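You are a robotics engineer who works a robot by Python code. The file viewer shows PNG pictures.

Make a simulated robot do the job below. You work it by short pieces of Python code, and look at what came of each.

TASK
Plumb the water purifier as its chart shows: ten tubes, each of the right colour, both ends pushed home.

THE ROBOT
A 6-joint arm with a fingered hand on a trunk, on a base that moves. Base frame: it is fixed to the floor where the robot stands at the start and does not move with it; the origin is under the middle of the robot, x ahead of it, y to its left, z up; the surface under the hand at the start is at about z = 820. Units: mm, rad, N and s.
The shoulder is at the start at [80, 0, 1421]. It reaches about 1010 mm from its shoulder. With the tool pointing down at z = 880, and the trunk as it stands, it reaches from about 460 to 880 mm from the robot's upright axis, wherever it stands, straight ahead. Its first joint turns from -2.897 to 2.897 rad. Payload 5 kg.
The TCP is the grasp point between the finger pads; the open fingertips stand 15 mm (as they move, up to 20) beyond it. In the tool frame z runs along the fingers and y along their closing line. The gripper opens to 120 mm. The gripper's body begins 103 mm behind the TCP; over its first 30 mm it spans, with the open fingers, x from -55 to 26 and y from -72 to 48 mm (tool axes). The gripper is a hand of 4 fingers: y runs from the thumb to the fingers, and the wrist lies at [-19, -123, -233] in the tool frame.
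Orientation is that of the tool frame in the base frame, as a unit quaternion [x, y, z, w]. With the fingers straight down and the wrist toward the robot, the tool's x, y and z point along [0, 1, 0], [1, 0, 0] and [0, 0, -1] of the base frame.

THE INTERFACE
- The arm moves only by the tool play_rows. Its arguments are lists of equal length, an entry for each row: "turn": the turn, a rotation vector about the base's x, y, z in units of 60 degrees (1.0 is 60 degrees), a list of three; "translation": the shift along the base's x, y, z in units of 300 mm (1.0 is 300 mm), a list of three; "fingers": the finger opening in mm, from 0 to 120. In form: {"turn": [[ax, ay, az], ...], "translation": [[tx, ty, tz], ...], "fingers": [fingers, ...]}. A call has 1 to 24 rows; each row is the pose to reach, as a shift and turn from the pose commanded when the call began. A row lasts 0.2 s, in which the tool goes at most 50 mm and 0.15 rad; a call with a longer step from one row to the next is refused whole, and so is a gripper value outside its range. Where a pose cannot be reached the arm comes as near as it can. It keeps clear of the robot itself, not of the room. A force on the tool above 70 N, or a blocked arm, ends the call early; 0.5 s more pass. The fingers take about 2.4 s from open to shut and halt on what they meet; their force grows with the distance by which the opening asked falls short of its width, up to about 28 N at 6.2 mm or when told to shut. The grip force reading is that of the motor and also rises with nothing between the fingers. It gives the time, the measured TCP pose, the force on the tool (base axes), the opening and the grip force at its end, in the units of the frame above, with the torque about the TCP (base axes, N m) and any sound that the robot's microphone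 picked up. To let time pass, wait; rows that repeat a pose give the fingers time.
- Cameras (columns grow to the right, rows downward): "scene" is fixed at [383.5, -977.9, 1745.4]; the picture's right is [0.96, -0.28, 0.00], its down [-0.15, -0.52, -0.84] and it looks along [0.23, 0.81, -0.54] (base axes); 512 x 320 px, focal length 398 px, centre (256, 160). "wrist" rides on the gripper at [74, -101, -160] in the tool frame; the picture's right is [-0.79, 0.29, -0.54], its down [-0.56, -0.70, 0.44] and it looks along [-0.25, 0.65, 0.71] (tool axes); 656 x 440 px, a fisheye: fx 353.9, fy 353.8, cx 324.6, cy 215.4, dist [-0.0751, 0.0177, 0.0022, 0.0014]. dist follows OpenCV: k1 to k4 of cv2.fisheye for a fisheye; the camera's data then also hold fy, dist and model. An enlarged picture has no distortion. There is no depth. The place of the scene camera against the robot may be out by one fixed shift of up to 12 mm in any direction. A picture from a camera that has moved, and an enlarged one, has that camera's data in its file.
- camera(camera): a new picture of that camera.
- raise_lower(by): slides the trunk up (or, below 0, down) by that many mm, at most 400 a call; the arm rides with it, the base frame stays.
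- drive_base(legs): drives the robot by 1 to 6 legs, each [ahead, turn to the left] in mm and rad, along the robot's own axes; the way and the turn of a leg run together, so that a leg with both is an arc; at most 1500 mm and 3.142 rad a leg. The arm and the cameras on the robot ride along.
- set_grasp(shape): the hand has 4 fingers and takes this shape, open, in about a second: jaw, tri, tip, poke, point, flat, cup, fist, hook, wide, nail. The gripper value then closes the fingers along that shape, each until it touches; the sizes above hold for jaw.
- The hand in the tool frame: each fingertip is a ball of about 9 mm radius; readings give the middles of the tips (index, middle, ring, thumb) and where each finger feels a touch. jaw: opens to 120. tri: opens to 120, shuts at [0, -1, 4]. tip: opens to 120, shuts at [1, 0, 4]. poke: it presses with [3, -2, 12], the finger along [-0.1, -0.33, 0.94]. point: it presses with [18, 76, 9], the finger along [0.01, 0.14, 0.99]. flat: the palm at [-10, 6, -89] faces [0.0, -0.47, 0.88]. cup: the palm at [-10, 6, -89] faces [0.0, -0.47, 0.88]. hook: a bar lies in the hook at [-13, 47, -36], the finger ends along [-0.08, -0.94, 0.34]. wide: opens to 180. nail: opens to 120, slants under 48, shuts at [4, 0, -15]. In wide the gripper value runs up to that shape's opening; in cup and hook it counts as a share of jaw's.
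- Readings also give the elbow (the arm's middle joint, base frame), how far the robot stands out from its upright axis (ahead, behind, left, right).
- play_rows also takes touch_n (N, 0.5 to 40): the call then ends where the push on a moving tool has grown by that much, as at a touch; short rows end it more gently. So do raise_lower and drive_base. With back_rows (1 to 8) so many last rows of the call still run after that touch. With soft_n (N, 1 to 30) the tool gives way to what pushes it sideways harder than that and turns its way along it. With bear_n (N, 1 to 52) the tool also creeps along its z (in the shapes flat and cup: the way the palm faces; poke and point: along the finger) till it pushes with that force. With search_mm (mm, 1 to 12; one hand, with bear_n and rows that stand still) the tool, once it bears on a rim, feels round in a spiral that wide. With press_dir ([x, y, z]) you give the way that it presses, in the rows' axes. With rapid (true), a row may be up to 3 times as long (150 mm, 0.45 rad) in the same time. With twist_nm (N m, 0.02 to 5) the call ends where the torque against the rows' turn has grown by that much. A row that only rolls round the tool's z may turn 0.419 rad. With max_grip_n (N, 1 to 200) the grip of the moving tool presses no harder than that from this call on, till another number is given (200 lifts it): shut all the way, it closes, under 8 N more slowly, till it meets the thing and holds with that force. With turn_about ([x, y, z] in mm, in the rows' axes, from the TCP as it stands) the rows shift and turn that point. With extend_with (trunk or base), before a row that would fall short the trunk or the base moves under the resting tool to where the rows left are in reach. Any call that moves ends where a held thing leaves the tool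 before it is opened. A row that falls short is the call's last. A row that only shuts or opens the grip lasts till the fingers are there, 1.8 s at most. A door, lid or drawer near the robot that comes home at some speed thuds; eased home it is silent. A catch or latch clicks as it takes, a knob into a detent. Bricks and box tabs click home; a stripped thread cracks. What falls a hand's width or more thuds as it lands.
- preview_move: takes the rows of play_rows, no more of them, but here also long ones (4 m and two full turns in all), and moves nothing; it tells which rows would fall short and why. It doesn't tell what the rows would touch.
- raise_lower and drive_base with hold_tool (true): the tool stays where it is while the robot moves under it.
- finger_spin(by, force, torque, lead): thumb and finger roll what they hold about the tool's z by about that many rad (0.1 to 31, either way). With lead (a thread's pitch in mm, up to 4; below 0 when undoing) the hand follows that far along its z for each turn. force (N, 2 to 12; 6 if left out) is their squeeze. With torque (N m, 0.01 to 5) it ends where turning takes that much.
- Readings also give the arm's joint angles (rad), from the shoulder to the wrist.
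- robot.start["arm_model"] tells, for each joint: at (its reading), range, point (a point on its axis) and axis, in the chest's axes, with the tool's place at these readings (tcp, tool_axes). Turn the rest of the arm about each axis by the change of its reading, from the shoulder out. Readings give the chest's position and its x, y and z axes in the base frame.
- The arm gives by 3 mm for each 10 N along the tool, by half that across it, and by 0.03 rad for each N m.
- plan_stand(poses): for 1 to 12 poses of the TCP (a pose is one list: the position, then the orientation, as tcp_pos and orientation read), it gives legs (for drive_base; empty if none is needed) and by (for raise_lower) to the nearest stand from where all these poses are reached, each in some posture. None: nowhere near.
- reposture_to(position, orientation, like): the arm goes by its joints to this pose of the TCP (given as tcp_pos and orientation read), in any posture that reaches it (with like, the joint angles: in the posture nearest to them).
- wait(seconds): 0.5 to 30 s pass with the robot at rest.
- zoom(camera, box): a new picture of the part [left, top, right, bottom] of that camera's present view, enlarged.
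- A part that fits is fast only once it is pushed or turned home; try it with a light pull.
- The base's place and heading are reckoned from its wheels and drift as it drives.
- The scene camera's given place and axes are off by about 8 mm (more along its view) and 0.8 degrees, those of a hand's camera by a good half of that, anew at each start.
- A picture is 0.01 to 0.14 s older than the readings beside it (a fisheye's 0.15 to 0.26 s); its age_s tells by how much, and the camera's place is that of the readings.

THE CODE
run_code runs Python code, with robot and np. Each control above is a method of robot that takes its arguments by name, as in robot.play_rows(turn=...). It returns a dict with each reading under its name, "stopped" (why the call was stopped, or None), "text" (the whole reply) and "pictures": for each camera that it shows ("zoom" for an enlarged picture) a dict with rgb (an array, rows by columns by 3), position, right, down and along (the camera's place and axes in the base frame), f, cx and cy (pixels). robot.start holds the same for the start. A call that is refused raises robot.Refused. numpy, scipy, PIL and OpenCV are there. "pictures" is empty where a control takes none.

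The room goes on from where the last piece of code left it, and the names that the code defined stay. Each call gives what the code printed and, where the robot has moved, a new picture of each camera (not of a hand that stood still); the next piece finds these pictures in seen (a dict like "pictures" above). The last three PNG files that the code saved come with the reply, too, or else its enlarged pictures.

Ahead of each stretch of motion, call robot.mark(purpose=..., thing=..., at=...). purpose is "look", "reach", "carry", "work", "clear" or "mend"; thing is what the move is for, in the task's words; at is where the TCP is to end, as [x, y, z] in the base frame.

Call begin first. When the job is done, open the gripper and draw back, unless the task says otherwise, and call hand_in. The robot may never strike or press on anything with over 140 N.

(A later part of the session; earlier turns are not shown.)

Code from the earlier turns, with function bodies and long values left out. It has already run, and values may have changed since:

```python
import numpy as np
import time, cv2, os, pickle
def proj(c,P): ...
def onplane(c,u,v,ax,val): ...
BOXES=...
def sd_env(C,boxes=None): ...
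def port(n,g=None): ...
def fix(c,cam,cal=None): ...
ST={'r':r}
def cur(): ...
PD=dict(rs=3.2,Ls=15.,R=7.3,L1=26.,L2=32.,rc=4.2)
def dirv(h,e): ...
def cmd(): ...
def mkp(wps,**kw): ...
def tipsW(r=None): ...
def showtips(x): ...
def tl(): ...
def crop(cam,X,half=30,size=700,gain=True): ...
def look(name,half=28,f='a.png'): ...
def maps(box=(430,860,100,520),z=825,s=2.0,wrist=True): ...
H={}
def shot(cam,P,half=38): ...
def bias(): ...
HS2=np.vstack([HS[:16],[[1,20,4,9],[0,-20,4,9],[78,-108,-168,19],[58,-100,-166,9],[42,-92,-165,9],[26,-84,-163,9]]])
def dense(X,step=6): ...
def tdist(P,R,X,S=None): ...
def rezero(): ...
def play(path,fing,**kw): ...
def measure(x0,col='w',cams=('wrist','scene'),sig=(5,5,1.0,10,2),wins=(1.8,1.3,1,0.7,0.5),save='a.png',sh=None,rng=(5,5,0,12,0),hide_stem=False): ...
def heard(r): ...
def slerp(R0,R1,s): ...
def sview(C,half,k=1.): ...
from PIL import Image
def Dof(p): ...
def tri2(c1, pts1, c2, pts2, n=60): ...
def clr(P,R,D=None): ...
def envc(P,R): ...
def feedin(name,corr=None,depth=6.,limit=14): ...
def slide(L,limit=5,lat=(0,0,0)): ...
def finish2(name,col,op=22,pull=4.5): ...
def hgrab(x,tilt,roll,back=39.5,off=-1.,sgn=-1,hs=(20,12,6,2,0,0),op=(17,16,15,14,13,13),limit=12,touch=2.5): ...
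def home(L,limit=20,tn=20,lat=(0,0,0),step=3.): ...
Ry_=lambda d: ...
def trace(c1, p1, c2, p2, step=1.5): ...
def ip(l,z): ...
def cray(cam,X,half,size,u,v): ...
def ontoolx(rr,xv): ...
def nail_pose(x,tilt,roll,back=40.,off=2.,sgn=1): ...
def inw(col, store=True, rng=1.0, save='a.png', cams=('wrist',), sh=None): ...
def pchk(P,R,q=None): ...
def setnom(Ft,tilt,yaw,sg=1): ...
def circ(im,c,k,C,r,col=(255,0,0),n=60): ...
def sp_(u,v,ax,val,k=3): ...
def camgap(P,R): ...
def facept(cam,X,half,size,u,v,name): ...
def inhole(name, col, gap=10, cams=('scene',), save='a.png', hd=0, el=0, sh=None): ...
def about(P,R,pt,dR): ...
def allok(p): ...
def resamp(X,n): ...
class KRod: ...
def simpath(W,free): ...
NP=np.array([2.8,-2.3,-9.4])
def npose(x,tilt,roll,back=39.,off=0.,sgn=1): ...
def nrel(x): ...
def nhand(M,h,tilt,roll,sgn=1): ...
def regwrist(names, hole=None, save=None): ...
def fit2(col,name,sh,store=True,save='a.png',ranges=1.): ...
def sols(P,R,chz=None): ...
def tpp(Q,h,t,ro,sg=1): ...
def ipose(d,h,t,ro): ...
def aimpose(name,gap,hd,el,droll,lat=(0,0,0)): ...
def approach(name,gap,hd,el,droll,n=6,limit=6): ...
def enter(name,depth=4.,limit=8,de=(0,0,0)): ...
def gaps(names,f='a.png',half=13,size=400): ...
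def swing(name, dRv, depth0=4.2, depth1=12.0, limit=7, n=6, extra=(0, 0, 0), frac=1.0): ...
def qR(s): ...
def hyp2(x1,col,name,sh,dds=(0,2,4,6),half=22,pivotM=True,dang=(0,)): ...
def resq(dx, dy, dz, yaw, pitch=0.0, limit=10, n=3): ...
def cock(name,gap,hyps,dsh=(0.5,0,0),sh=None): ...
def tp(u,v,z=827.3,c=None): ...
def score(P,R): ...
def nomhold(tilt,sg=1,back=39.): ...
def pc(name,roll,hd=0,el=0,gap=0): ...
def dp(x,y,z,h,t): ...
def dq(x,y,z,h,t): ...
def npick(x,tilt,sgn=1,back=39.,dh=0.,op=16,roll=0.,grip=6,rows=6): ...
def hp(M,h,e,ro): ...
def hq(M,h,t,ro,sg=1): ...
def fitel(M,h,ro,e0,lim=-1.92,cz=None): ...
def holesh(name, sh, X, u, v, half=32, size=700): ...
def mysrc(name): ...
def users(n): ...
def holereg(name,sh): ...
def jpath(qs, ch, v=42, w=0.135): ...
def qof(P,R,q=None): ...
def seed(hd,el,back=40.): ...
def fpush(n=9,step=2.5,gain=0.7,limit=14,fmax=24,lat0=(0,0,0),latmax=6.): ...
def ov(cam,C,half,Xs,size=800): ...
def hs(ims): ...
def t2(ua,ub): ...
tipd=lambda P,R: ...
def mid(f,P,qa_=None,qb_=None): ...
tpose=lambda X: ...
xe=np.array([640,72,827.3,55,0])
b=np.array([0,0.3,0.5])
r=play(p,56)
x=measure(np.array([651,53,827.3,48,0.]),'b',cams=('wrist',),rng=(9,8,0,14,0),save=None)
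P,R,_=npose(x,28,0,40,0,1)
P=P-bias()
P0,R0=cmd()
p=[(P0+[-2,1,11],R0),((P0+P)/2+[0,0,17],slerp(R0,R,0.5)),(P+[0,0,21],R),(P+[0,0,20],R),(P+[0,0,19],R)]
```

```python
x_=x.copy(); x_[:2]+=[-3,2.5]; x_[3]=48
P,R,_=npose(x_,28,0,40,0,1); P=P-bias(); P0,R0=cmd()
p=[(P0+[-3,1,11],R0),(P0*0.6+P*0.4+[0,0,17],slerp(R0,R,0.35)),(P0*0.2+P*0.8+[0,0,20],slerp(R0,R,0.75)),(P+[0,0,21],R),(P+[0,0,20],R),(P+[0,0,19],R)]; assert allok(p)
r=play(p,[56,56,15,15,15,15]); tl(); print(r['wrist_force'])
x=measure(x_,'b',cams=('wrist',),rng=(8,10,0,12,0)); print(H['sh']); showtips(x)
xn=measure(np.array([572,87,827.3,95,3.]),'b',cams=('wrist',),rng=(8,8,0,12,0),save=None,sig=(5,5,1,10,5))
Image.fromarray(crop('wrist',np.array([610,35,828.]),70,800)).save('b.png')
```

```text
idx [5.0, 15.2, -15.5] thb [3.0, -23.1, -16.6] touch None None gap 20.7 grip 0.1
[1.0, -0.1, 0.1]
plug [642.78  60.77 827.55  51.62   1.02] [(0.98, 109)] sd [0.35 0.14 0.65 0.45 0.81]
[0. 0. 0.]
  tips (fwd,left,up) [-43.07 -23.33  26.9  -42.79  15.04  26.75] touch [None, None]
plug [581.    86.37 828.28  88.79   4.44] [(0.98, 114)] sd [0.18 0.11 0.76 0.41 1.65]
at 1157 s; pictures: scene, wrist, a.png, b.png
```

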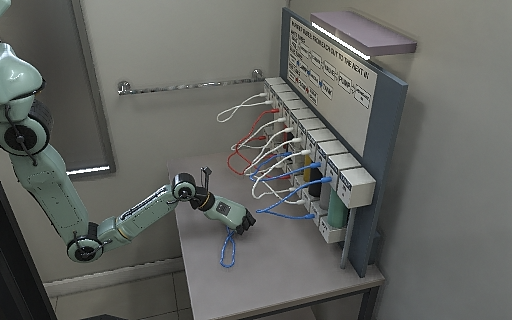

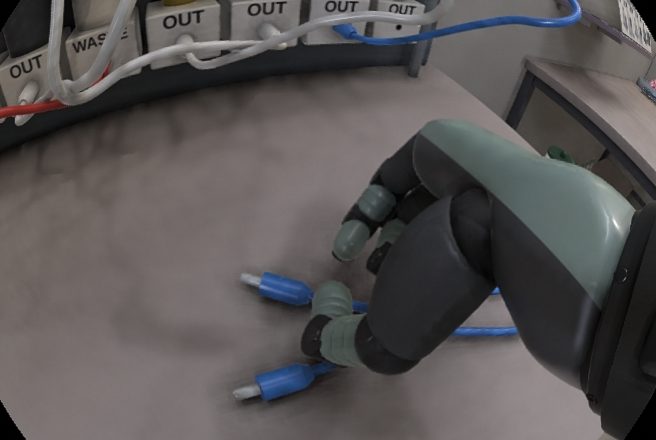

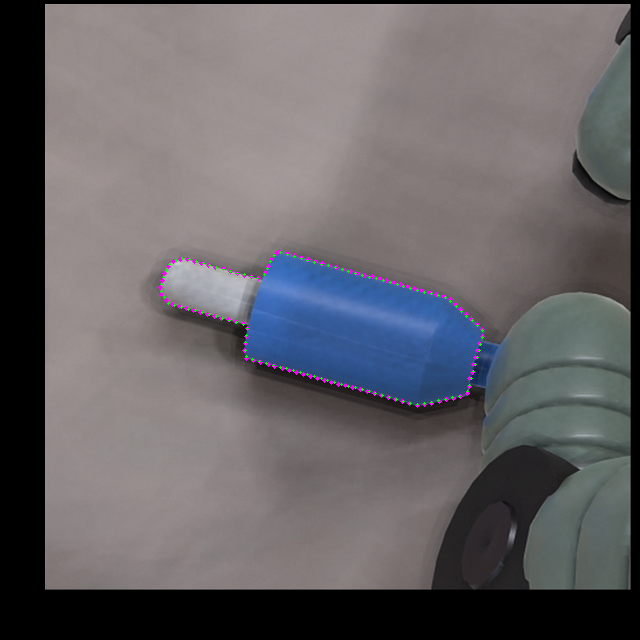

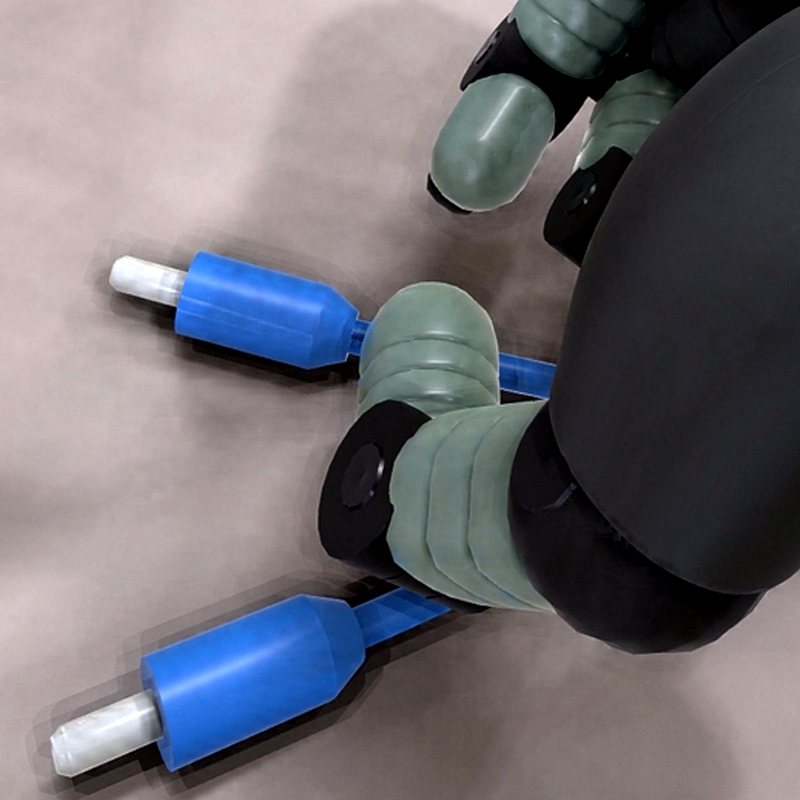

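```python
x[2]=827.3; x[4]=0
npick(x,28,1,back=39,dh=7,op=13,roll=4)
xx=inw('b',store=True)
```

```text
down stopped in row 5: [-0.3, -0.5, 0.6]
  tips (fwd,left,up) [-38.25 -17.6    2.29 -44.24  14.44   4.36] touch [array([-40.54, -20.86,  -7.13]), None]
   idx [5.9, 8.3, -13.9] thb [2.8, -12.1, -15.5] touch [-0.9, 11.1, -6.7] [-2.1, -4.3, -5.9] gap 0.3 grip 6.5
  tips (fwd,left,up) [-38.16 -11.03   3.44 -44.11   8.76   4.58] touch [array([-40.49, -13.58,  -6.26]), array([-43.06,   1.67,  -6.63])]
 tips apart 20.7 [0.6, 0.1, 3.2]
  pocket: 40.1 behind, 0.4 to +y, -1.3 above; tilt 27 yaw 7
held [637.55  63.88 828.95  61.89   2.42] [(1.0, 109)] sd [0.46 0.1  0.78 0.5  0.85] Ft [39.29 -3.93  6.69] tilt 25.7 yaw -3.4 back 40.8 off [-1.8  0.4  3.7]
at 1162 s; pictures: scene, wrist, a.png
```

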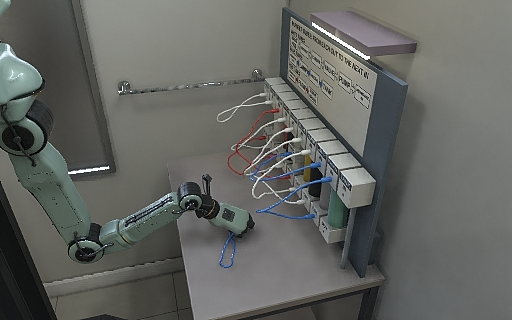

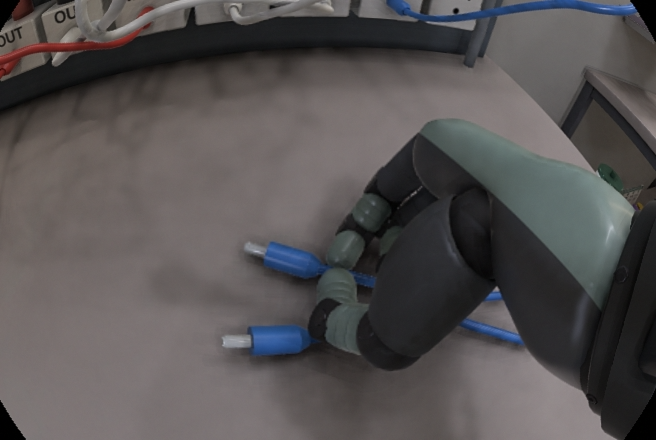

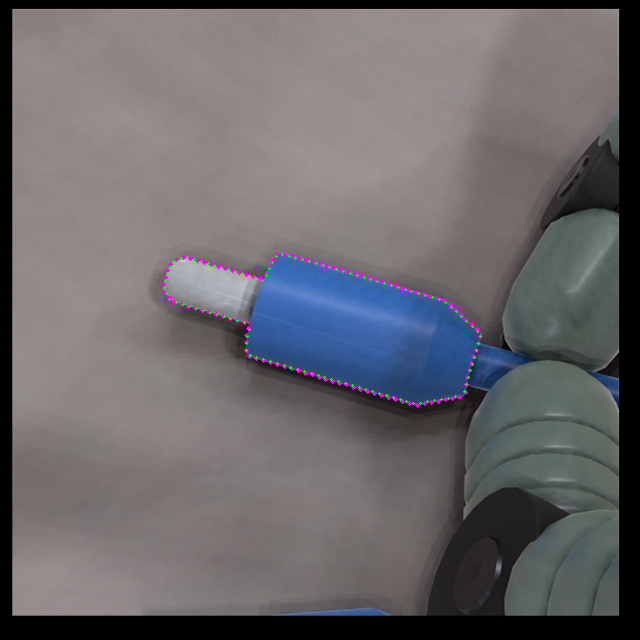

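```python
robot.mark(purpose='carry',thing='last blue tube to MINERAL OUT',at=[600,-150,1245])
P0,R0=cmd(); p0=[(P0+[0,0,z],R0) for z in (5,13,22)]
wp=[hp((592,22,880),58,3,6),hp((555,15,945),46,14,24),hp((545,12,1045),26,34,68),hp((565,10,1150),10,45,94),hp((595,-10,1245),0,55,100)]
p=p0+mkp(wp,v=36,w=0.125,start=p0[-1]); print(len(p),allok(p)); print([min(clr(*a)) for a in p])
assert allok(p)
r=play(p,0,max_grip_n=6); tl(); print(r['stopped'],r['wrist_force'],heard(r))
a,ca,ka=ov('scene',(610,-20,910),130,[]); cb=fix(robot.camera(camera='wrist')['pictures']['wrist'],'wrist'); kb=800/656; b=cv2.resize(cb['rgb'],None,fx=kb,fy=kb,interpolation=cv2.INTER_CUBIC)
Image.fromarray(hs([a,b])).save('b.png'); xx=inw('b',store=False)
```

```text
22 True
[54, 48, 41, 41, 41, 45, 55, 65, 67, 67, 67, 69, 70, 72, 73, 72, 74, 84, 96, 110, 121, 125]
   idx [5.3, 9.0, -14.4] thb [3.4, -11.5, -16.0] touch None None gap 0.3 grip 3.6
None [0.0, 0.7, -0.8] []
held [ 614.39  -13.37 1278.53   -9.5    62.14] [(1.0, 110)] sd [0.31 0.78 0.11 2.42 0.3 ] Ft [39.83 -9.32  3.4 ] tilt 22.2 yaw -11.4 back 40.7 off [-1.3  0.   3.2]
at 1167 s; pictures: scene, wrist, b.png, a.png
```

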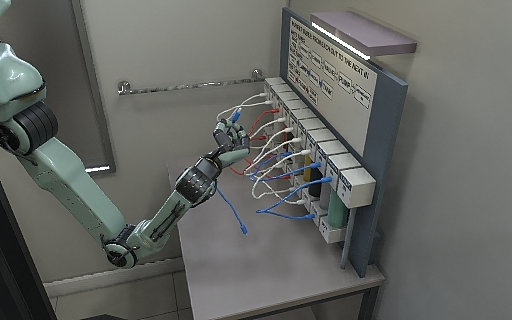

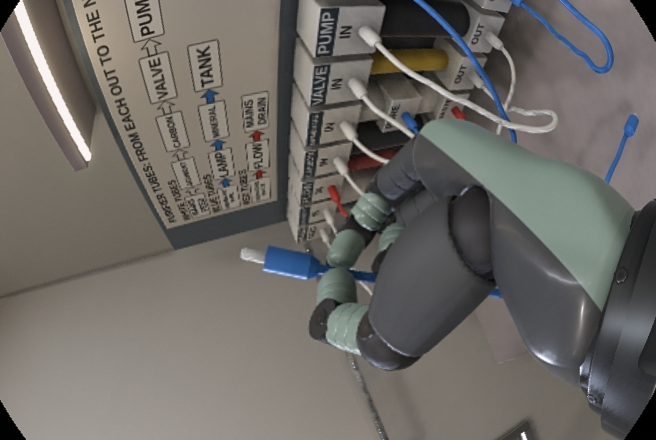

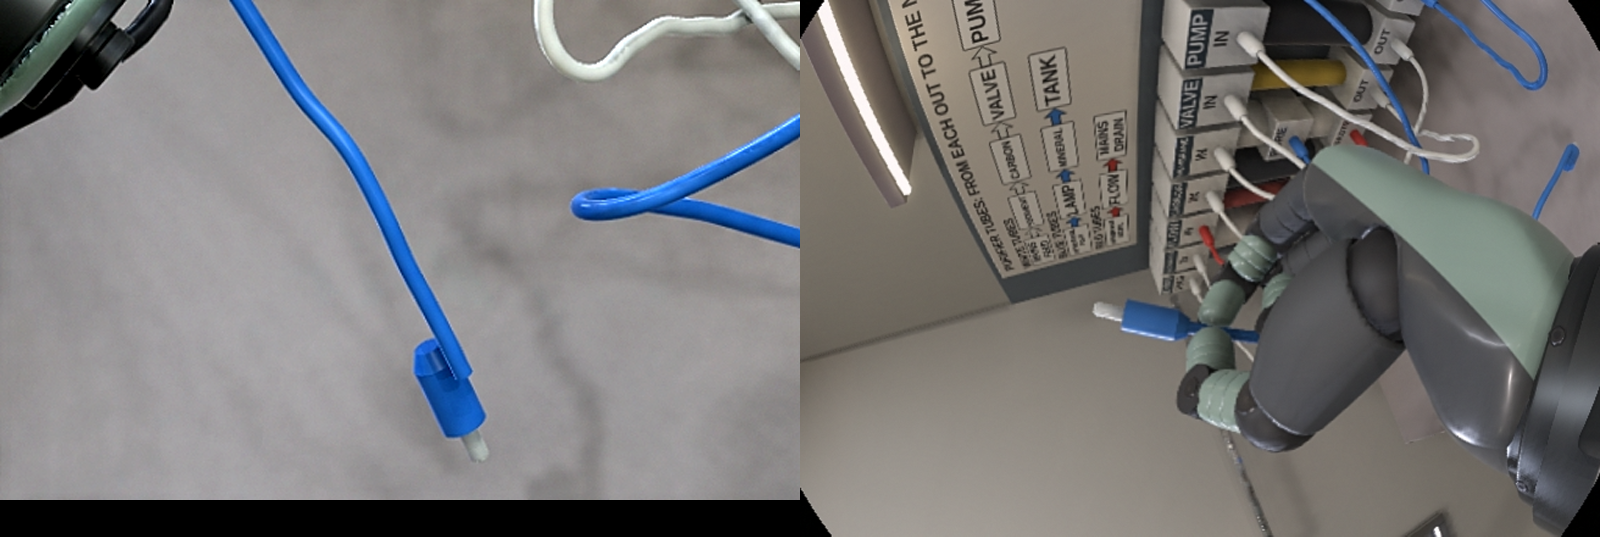

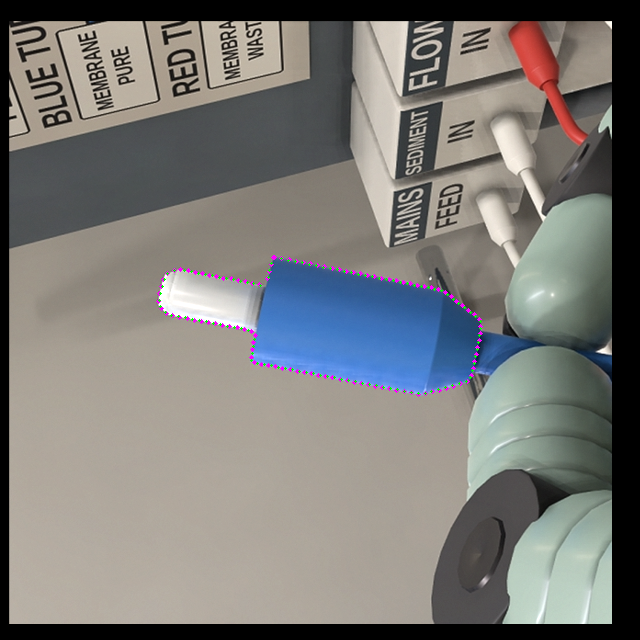

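```python
a,ca,ka=ov('scene',(620,-30,900),130,[]); b,cb,kb=ov('wrist',(615,-30,900),75,[])
Image.fromarray(hs([a,b])).save('b.png'); print(cur()[0]+cur()[1]@NP)
```

```text
[ 595.     -8.06 1244.18]
at 1170 s; pictures: b.png
```

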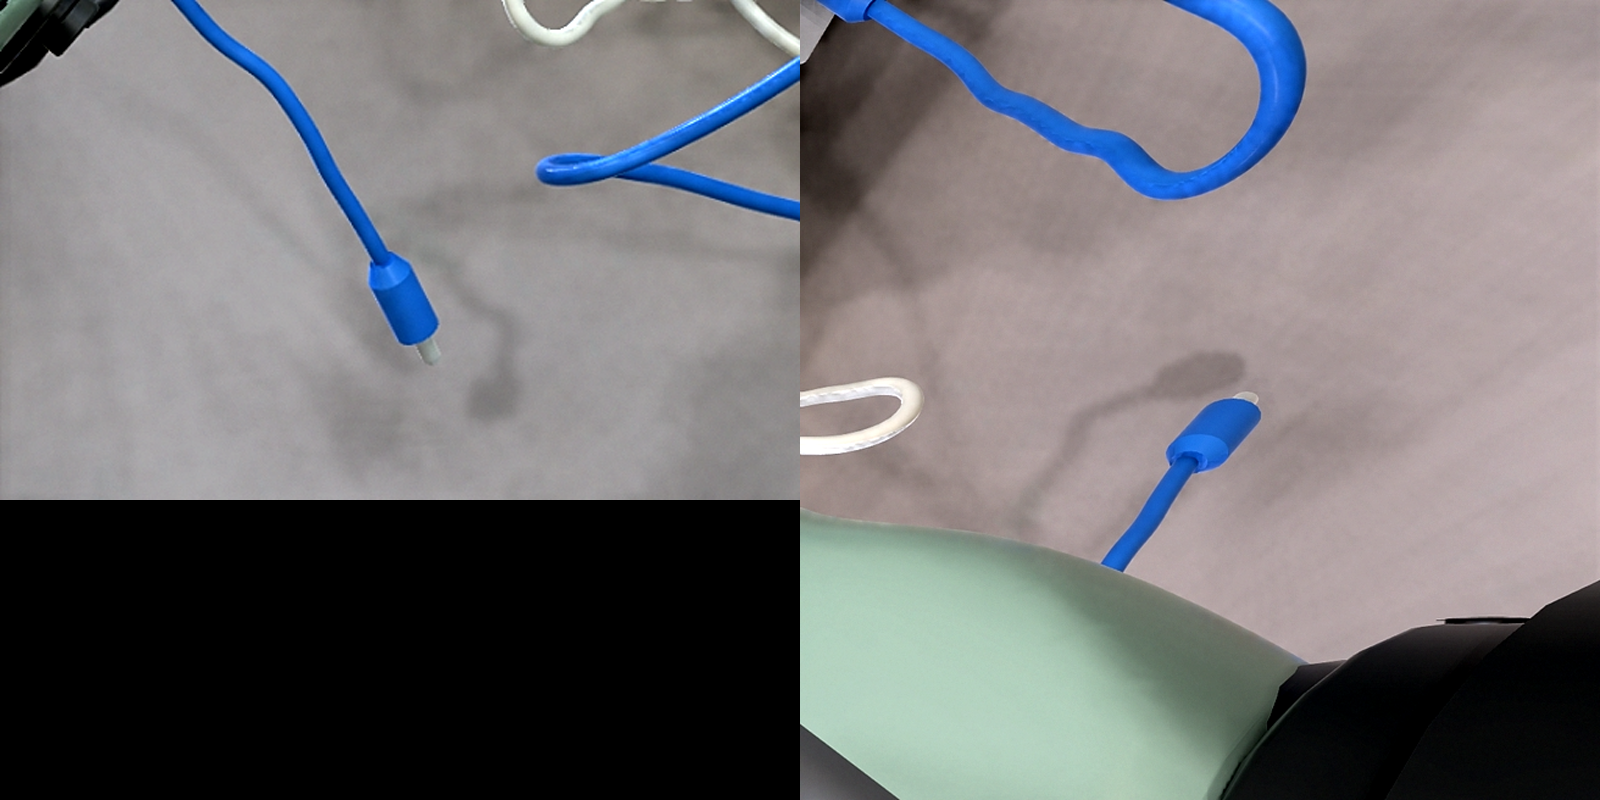

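```python
A=t2((432,360),(1250,396)); B=t2((386,262),(1188,460)); print(A,B); d=A[0]-B[0]; print(np.degrees(np.arctan2(d[1],d[0])),np.degrees(np.arcsin(d[2]/np.linalg.norm(d))),np.linalg.norm(d))
C=tri2(cb,(np.array([(1112,566)])-[800,0])/kb,ca,np.array([(386,262),(340,195),(300,115),(265,70),(215,35),(180,0)])/ka); d=B[0]-C[0]; print(np.degrees(np.arctan2(d[1],d[0])))
H['Ft'],H['at']=cur()[1].T@(xx[:3]-cur()[0]),cur()[1].T@dirv(xx[3],xx[4])
for M,h,ro,e0 in [((600,-190,1250),0,100,60),((700,-215,1245),5,100,60),((715,-215,1215),8,100,60),((715,-215,1215),20,100,60),((705,-205,1130),5,98,52),((700,-195,1040),0,92,32),((705,-185,975),-4,84,16),((730,-160,925),-8,76,5)]:
    e=fitel(M,h,ro,e0)
    if e is None: print(M,'none'); continue
    print(M,h,ro,e,pchk(*hp(M,h,e,ro)))
```

```text
(array([628.21, -35.67, 856.62]), [np.float64(0.7665919889066081), np.float64(0.7665919889067772)]) (array([615.01, -26.28, 894.07]), [np.float64(1.1097681314440289), np.float64(1.1097681314442096)])
-35.429316314400275 -66.61671691566322 40.79992729768656
[255.84 464.12] [586.9 -23.1 963.9] 0.0
-6.366615382688971
(600, -190, 1250) 0 100 60 [ 601. -180. 1250.] tubes [586, 455, 588, 316, 470, 200, 355, 206, 162] env 210  [ 0.81  0.72  1.64  1.67 -1.81  1.64] D 569
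(700, -215, 1245) 5 100 60 [ 700. -205. 1245.] tubes [595, 448, 585, 302, 460, 166, 335, 200, 127] env 107  [ 0.72  0.97  1.09  1.59 -1.83  1.33] D 680
(715, -215, 1215) 8 100 60 [ 715. -205. 1215.] tubes [589, 440, 569, 290, 440, 147, 311, 186, 99] env 85  [ 0.7   1.02  0.89  1.57 -1.86  1.18] D 707
(715, -215, 1215) none
(705, -205, 1130) 5 98 52 [ 705. -195. 1130.] tubes [579, 430, 533, 277, 395, 128, 257, 160, 46] env 105  [ 0.7   0.85  1.05  1.45 -1.83  1.26] D 685
(700, -195, 1040) 0 92 32 [ 702. -185. 1038.] tubes [575, 427, 509, 276, 369, 138, 220, 154, 34] env 137  [ 0.69  0.71  1.25  1.19 -1.84  1.53] D 651
(705, -185, 975) -4 84 16 [ 707. -176.  972.] tubes [569, 420, 490, 270, 348, 141, 197, 149, 35] env 99  [ 0.63  0.67  1.33  0.93 -1.87  1.73] D 637
(730, -160, 925) -8 76 5 [ 732. -151.  920.] tubes [547, 396, 456, 249, 311, 142, 158, 128, 56] env 57  [ 0.52  0.68  1.3   0.69 -1.86  1.87] D 643
at 1170 s; pictures: none, as the robot has not moved
```

```python
wp=[hp((585,-110,1250),-6,61,100),hp((600,-205,1250),-2,61,100),hp((660,-222,1245),0,61,100),hp((700,-212,1228),2,61,100)]
p=mkp(wp,v=30,w=0.12); p=p+p[-1:]; print(len(p),allok(p),[min(clr(*a)) for a in p],Dof(p)); assert allok(p)
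r=play(p,0,max_grip_n=6); tl(); print(r['stopped'],r['wrist_force'],heard(r))
```

```text
13 True [128, 139, 145, 151, 157, 161, 162, 159, 148, 133, 118, 111, 111] 667.8687226236123
   idx [5.0, 9.1, -14.1] thb [3.4, -12.0, -16.4] touch None None gap 0.3 grip 2.7
None [0.3, 0.2, -0.2] []
at 1173 s; pictures: scene, wrist
```

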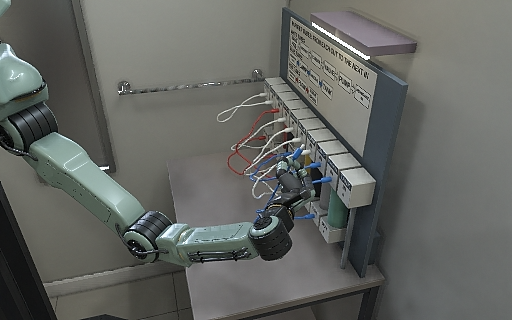

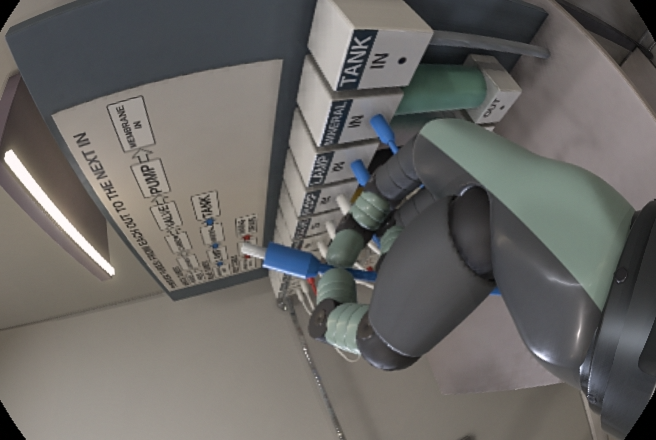

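```python
a,ca,ka=ov('scene',(700,-220,900),170,[]); b,cb,kb=ov('wrist',(720,-225,890),60,[])
Image.fromarray(hs([a,b])).save('b.png'); print(cur()[0]+cur()[1]@NP)
```

```text
[ 700.05 -213.16 1225.89]
at 1175 s; pictures: b.png
```

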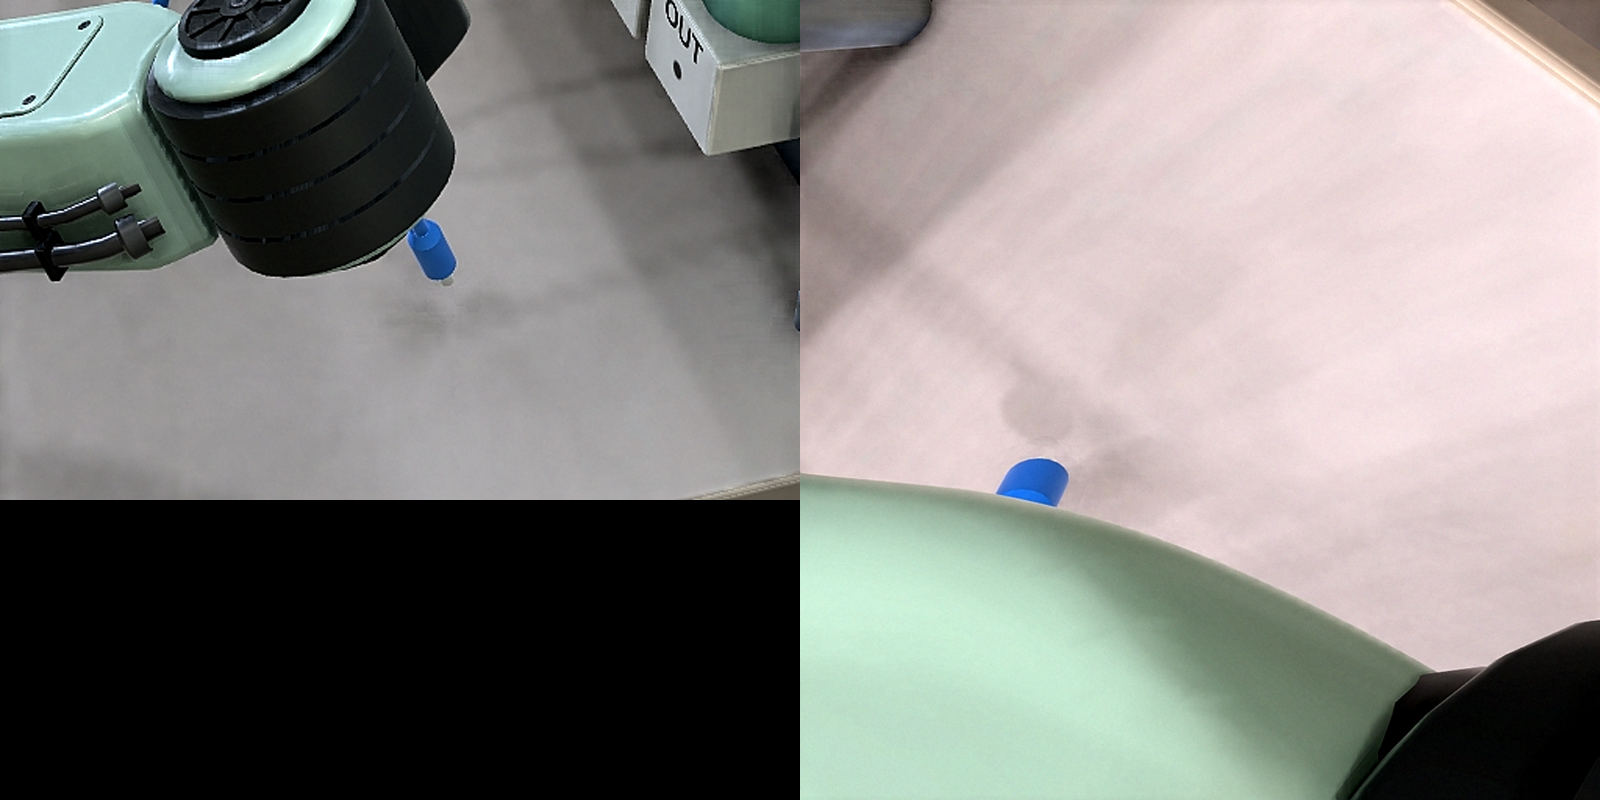

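```python
print(t2((442,272),(1038,475)), onplane(ca,447/ka,283/ka,2,838))
wp=[hp((706,-220,1190),0,59,100),hp((705,-215,1120),-2,52,98),hp((700,-205,1050),-4,37,92)]
p=mkp(wp,v=28,w=0.11); print(len(p),allok(p),[min(clr(*a)) for a in p],Dof(p)); assert allok(p)
r=play(p,0,max_grip_n=6); tl(); print(r['stopped'],r['wrist_force'],heard(r))
a,ca,ka=ov('scene',(700,-200,900),220,[],1100); Image.fromarray(a).save('b.png')
```

```text
(array([ 731.8 , -187.45,  846.05]), [np.float64(1.1440993207459742), np.float64(1.1440993207458197)]) [ 735.72 -187.59  838.  ]
9 True [106, 94, 78, 63, 52, 48, 48, 44, 44] 670.9452307885988
   idx [4.9, 9.5, -13.3] thb [3.4, -12.0, -16.4] touch None None gap 0.0 grip 2.9
None [0.4, 0.0, -0.3] []
at 1179 s; pictures: scene, wrist, b.png
```

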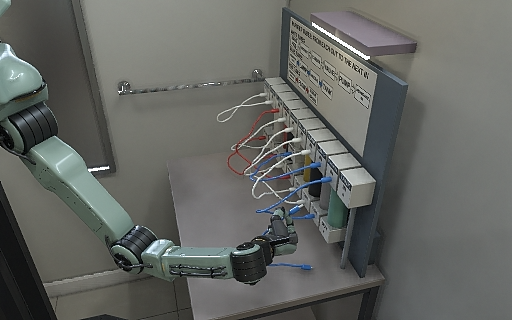

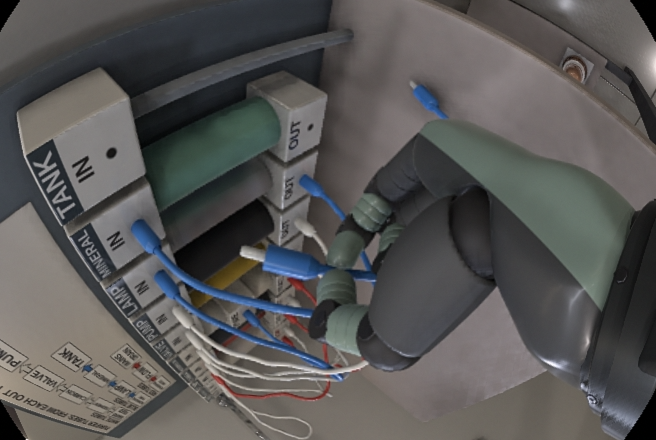

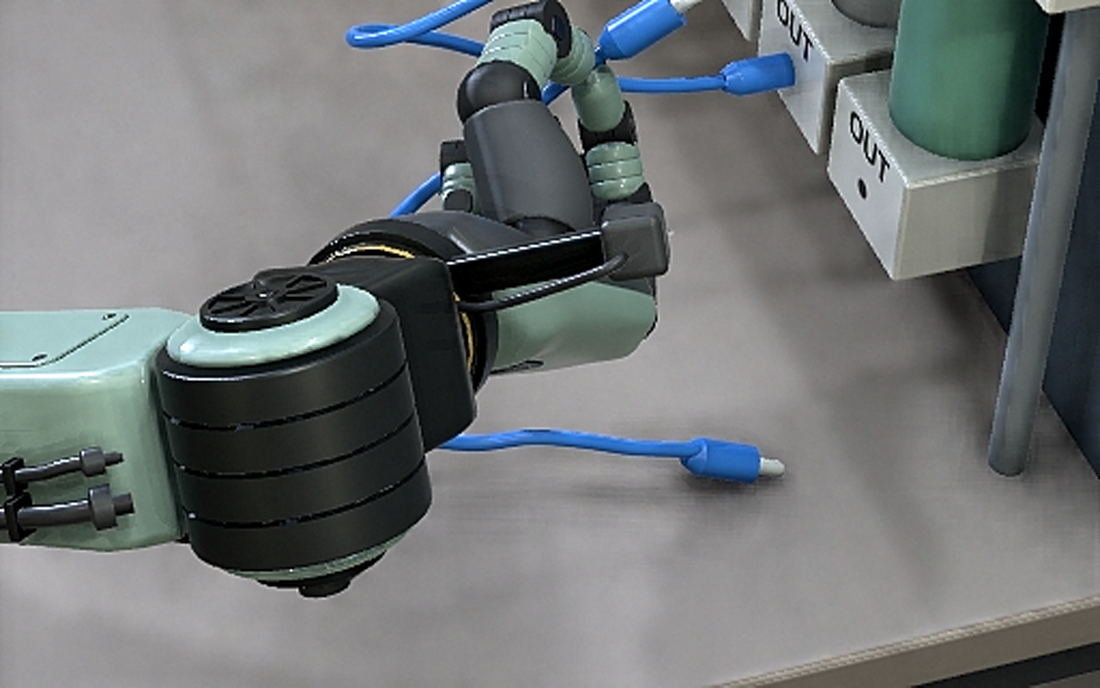

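```python
print(onplane(ca,783/ka,468/ka,2,825),onplane(ca,685/ka,455/ka,2,831))
leg=dense(np.array([(847,-160,910),(817,-160,910),(770,-158,906),(720,-152,896),(680,-145,884),(650,-140,872),(630,-150,862)],float))
for M,h in (((800,-217),-22),((785,-212),-25),((810,-220),-20),((787,-257),-30)):
  for dh in (0,18):
    P,R,_=npose(np.array([M[0],M[1],827.3,h+dh,0]),46,0,0,0,-1); W=HS2[:,:3]@R.T+P; e=(sd_env(W[W[:,2]>850])-HS2[W[:,2]>850,3]).min()
    print(M,h,dh,'leg %.0f'%tdist(P,R,leg)[0],tdist(P,R,leg)[1],'T7',clr(P,R)[-1],'env %.0f'%e,sols(P,R)[:1],Dof([(P,R)]).round())
print(BOXES)
```

```text
[ 796.6  -219.82  825.  ] [ 758.47 -208.06  831.  ]
(800, -217) -22 0 leg -15 11 T7 58 env 16 [[0.47, 0.61, 1.12, 0.8, -1.13, -2.07, 115]] 675.0
(800, -217) -22 18 leg 3 11 T7 75 env 20 [[0.52, 0.78, 0.8, 0.96, -1.32, -2.44, 125]] 719.0
(785, -212) -25 0 leg -19 11 T7 51 env 20 [[0.46, 0.54, 1.23, 0.75, -1.12, -1.98, 106]] 655.0
(785, -212) -25 18 leg -2 11 T7 68 env 20 [[0.52, 0.69, 0.98, 0.93, -1.32, -2.33, 124]] 697.0
(810, -220) -20 0 leg -12 11 T7 61 env 8 [[0.47, 0.65, 1.03, 0.83, -1.13, -2.13, 123]] 688.0
(810, -220) -20 18 leg 7 11 T7 80 env 16 [[0.52, 0.86, 0.64, 0.98, -1.3, -2.52, 126]] 733.0
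(787, -257) -30 0 leg 19 11 T7 91 env 20 [[0.51, 0.57, 1.17, 0.74, -1.07, -1.97, 111]] 666.0
(787, -257) -30 18 leg 36 11 T7 106 env 20 [[0.57, 0.72, 0.9, 0.93, -1.27, -2.33, 127]] 706.0
[([420, -305, 780], [960, 525, 820]), ([847.0893224116985, np.float64(-273.72067365077555), 1092.1044047157807], [922.0893224116985, np.float64(493.20194218809297), 1168.1044047157807]), ([847.0893224116985, np.float64(-196.72927189090126), 892.1354642953279], [922.0893224116985, np.float64(493.20194218809297), 946.1354642953279]), ([847.0893224116985, 111.23633514859586, 992.1199345055543], [922.0893224116985, 185.23633514859586, 1046.1199345055543]), ([855.0893224116985, np.float64(-196.72927189090126), 910.1354642953279], [922.0893224116985, np.float64(493.20194218809297), 1110.1044047157807]), ([912.0893224116985, -300, 820], [957.0893224116985, 510, 1480]), ([-300, 660, 0], [1100, 800, 2500]), ([150, 605, 1110], [890, 665, 1140])]
at 1179 s; pictures: none, as the robot has not moved
```

```python
wp=[hp((715,-195,990),-14,22,86),hp((735,-168,935),-13,8,78),hp((752,-153,913),-8,3,72)]
p=mkp(wp,v=26,w=0.1); print(len(p),allok(p),[min(clr(*a)) for a in p],Dof(p),[envc(*a) for a in p]); assert allok(p)
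r=play(p+p[-1:],0,max_grip_n=6); tl(); print(r['stopped'],r['wrist_force'],heard(r))
maps((500,900,-330,-20),825,1.8,wrist=False); xx=inw('b',store=False)
```

```text
10 True [43, 41, 38, 34, 36, 43, 53, 57, 52, 48] 659.3495877944071 [136, 135, 129, 119, 105, 89, 73, 59, 51, 47]
   idx [4.9, 9.5, -13.3] thb [3.4, -12.0, -16.4] touch None None gap 0.0 grip 3.0
None [0.3, -0.5, -0.6] []
held [ 790.76 -160.74  914.07  -10.5     3.34] [(0.95, 110)] sd [0.13 0.55 0.67 0.73 0.84] Ft [40.45 -9.41  2.96] tilt 19.9 yaw -11.0 back 41.0 off [-1.5 -0.3  3.8]
at 1182 s; pictures: scene, wrist, map.png, a.png
```

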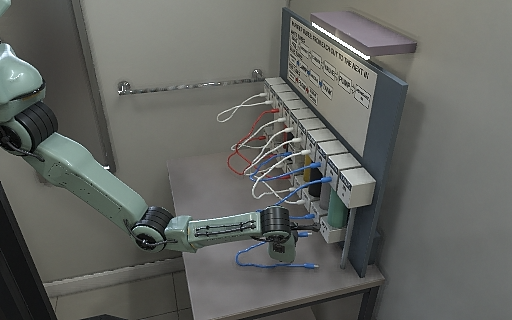

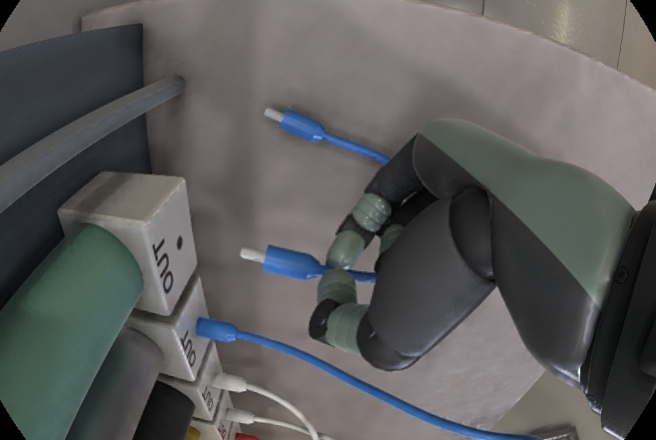

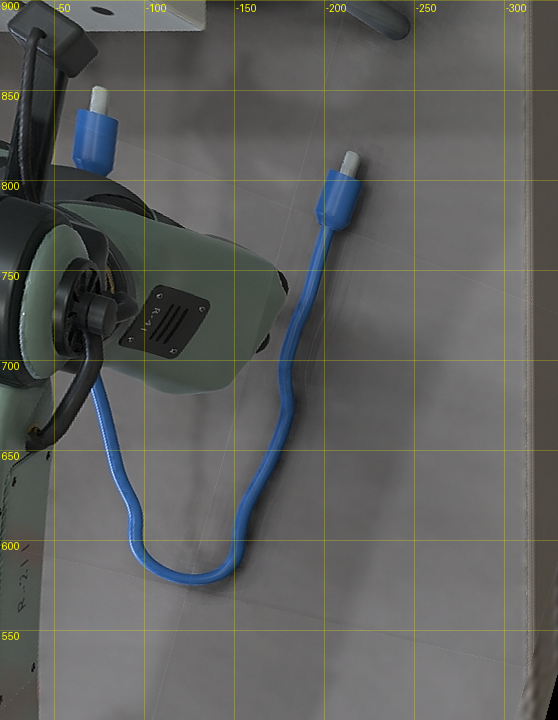

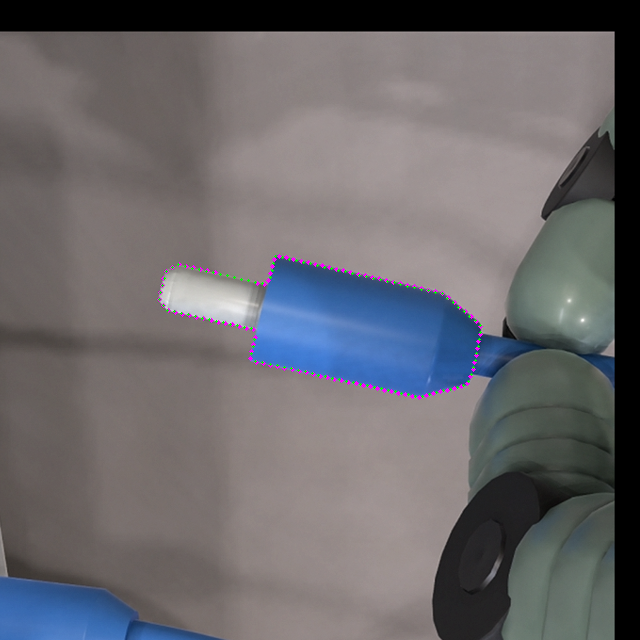

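```python
H['Ft'],H['at']=cur()[1].T@(xx[:3]-cur()[0]),cur()[1].T@dirv(xx[3],xx[4])
sh=regwrist(['b7','b6'],'b8'); print(sh); sh=holereg('b8',sh); print(sh); x=fit2('b','b8',sh)
def rims(xh,sh,f='c.png',half=24):
    w=shot('wrist',xh[:3]-sh-8*dirv(xh[3],xh[4]),30); w['position']=w['position']+sh; a=dirv(xh[3],xh[4]); v=w['position']-xh[:3]; print('view angle %.1f'%np.degrees(np.arcsin(a@v/np.linalg.norm(v))))
    m_=proj(w,xh[:3]-8*a)[0]; size=800; sc=size/(2*half*w['f']/np.linalg.norm(v)); Mx=np.array([[sc,0,size/2-sc*m_[0]],[0,sc,size/2-sc*m_[1]]])
    im=np.clip(cv2.warpAffine(w['rgb'],Mx,(size,size),flags=cv2.INTER_CUBIC).astype(float)*1.4,0,255).astype(np.uint8)
    e1=np.cross(a,[0,0,1]); e1/=np.linalg.norm(e1); e2=np.cross(a,e1); t=np.linspace(0,2*np.pi,40)
    for s_,rad in ((0,PD['R']),(-PD['L1'],PD['R']),(-PD['L2'],PD['rc']),(0,PD['rs'])):
        for u_,v_ in proj(w,xh[:3]+s_*a+rad*(np.cos(t)[:,None]*e1+np.sin(t)[:,None]*e2))@Mx[:,:2].T+Mx[:,2]: cv2.circle(im,(int(u_),int(v_)),1,(0,255,0),-1)
    Image.fromarray(im).save(f)
rims(x,sh)
m=np.array(ST['r']['fingertips'])[[0,3]].mean(0); bk=(H['Ft']-m)@H['at']; print(bk,H['Ft']-bk*H['at']-m)
for hd,el,dr in ((-8,3,0),(-4,2,0),(0,0,0),(-4,2,5)):
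    P1,R1=aimpose('b8',4,hd,el,dr); Ph_=port('b8')-[36,0,0]-R1@m
    print(hd,el,dr,'tilt-to-axis %.1f yaw %.1f'%(np.degrees(np.arcsin(R1[0,2])),np.degrees(np.arcsin(R1[0,1]))),'home: cam',camgap(Ph_,R1),pchk(Ph_,R1))
```

```text
b7 (0.93, 82) [ 2.76 -0.75  0.2 ] [0.2  0.02]
   b6 (0.91, 82) [ 2.59 -0.69  0.09] [-0.13 -0.35]
[ 2.64 -0.79  0.19]
  hole [  116    51   126   251 23221] corr [ 0.24 -0.2  -0.02]
[ 2.88 -0.99  0.17]
fit [ 793.45 -162.15  914.78  -10.38    3.37] [(0.96, 96), (0.86, 92)] sd [0.1  0.24 0.27 0.61 0.65] sh [ 2.88 -0.99  0.17] tip-port [-41.37  -4.91   5.46] tilt 20.0 yaw -11.1
view angle -1.1
40.97977327281275 [-1.31 -0.61  3.17]
-8 3 0 tilt-to-axis 28.4 yaw -10.7 home: cam 24.3 [ 816. -146.  904.] tubes [541, 396, 442, 258, 289, 143, 137, 156, 56] env 22  [ 0.43  0.94  0.77  0.58 -1.64  1.74] D 721
-4 2 0 tilt-to-axis 24.3 yaw -10.4 home: cam 18.4 [ 815. -146.  904.] tubes [541, 396, 442, 258, 289, 145, 137, 159, 59] env 17  [ 0.43  1.02  0.63  0.57 -1.64  1.65] D 735
0 0 0 tilt-to-axis 19.8 yaw -11.1 home: cam 16.5 [ 813. -146.  904.] tubes [541, 396, 442, 259, 289, 147, 137, 162, 59] env 15  [ 0.43  1.2   0.24  0.55 -1.53  1.51] D 751
-4 2 5 tilt-to-axis 24.2 yaw -10.1 home: cam 34.4 [ 815. -145.  905.] tubes [544, 399, 445, 261, 292, 157, 139, 160, 60] env 22  [ 0.45  1.07  0.47  0.65 -1.59  1.6 ] D 744
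at 1182 s; pictures: b.png, a.png, c.png
```

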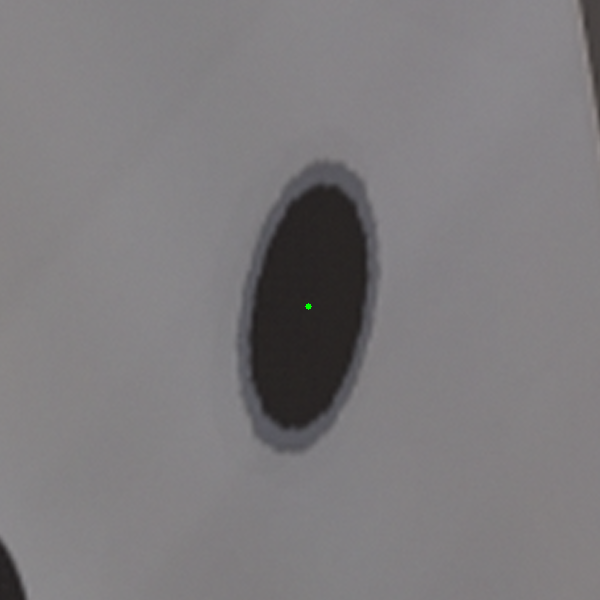

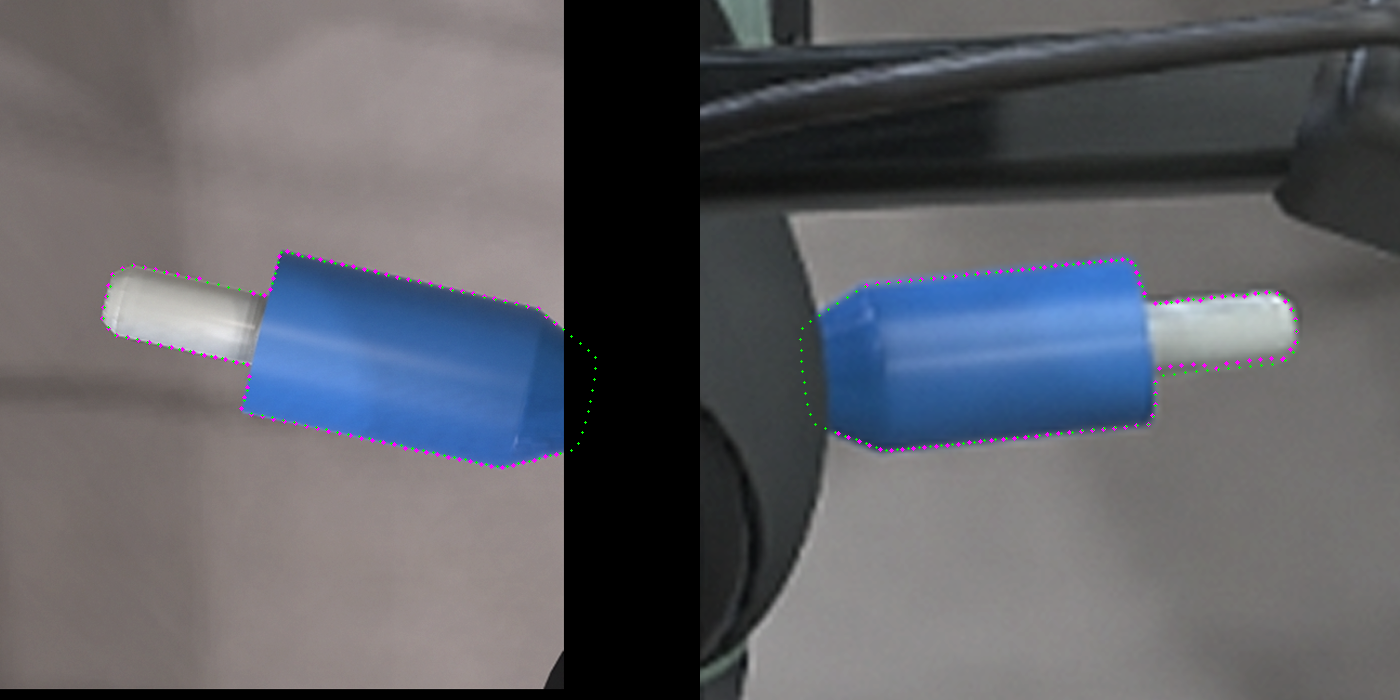

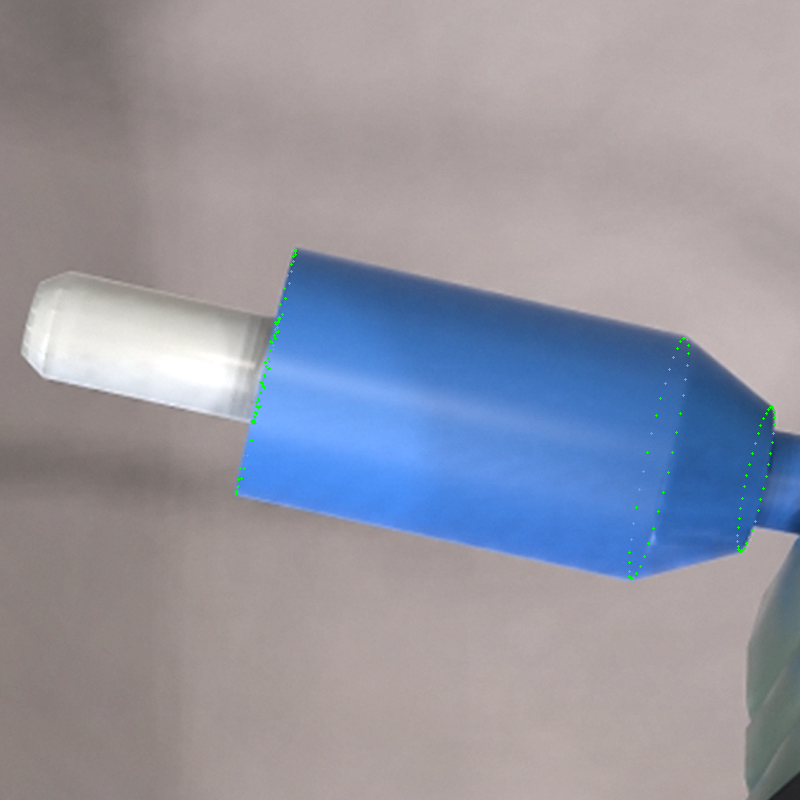

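```python
robot.mark(purpose='work',thing='blue tube end into MINERAL OUT',at=[815,-146,904])
approach('b8',4.5,-6,2.5,0,n=7)
sh=regwrist(['b7','b6'],None); print(sh); sh=holereg('b8',sh); print(sh); x=fit2('b','b8',sh); look('b8',20,'c.png')
```

```text
path ok True cam 36.4 tubes [539, 392, 440, 252, 287, 148, 134, 145, 52]
   idx [5.4, 9.2, -14.9] thb [3.4, -12.0, -16.4] touch None None gap 0.0 grip 3.3
None [0.1, -0.6, -0.3] []
   b7 (1.0, 79) [ 0.19 -1.33 -1.32] [-0.76  0.72]
   b6 (0.99, 81) [ 1.97 -1.03 -1.03] [-0.16 -0.39]
[ 1.05 -1.34 -1.07]
  hole [  182    37    73   253 10336] corr [1.42 0.05 0.42]
[ 2.47 -1.29 -0.64]
fit [ 831.14 -159.    910.25   -7.58    5.11] [(0.99, 96), (0.6, 30)] sd [0.13 0.38 0.44 0.81 0.9 ] sh [ 2.47 -1.29 -0.64] tip-port [-3.6  -1.08  1.34] tilt 17.5 yaw -13.3
at 1184 s; pictures: scene, wrist, b.png, a.png, c.png
```

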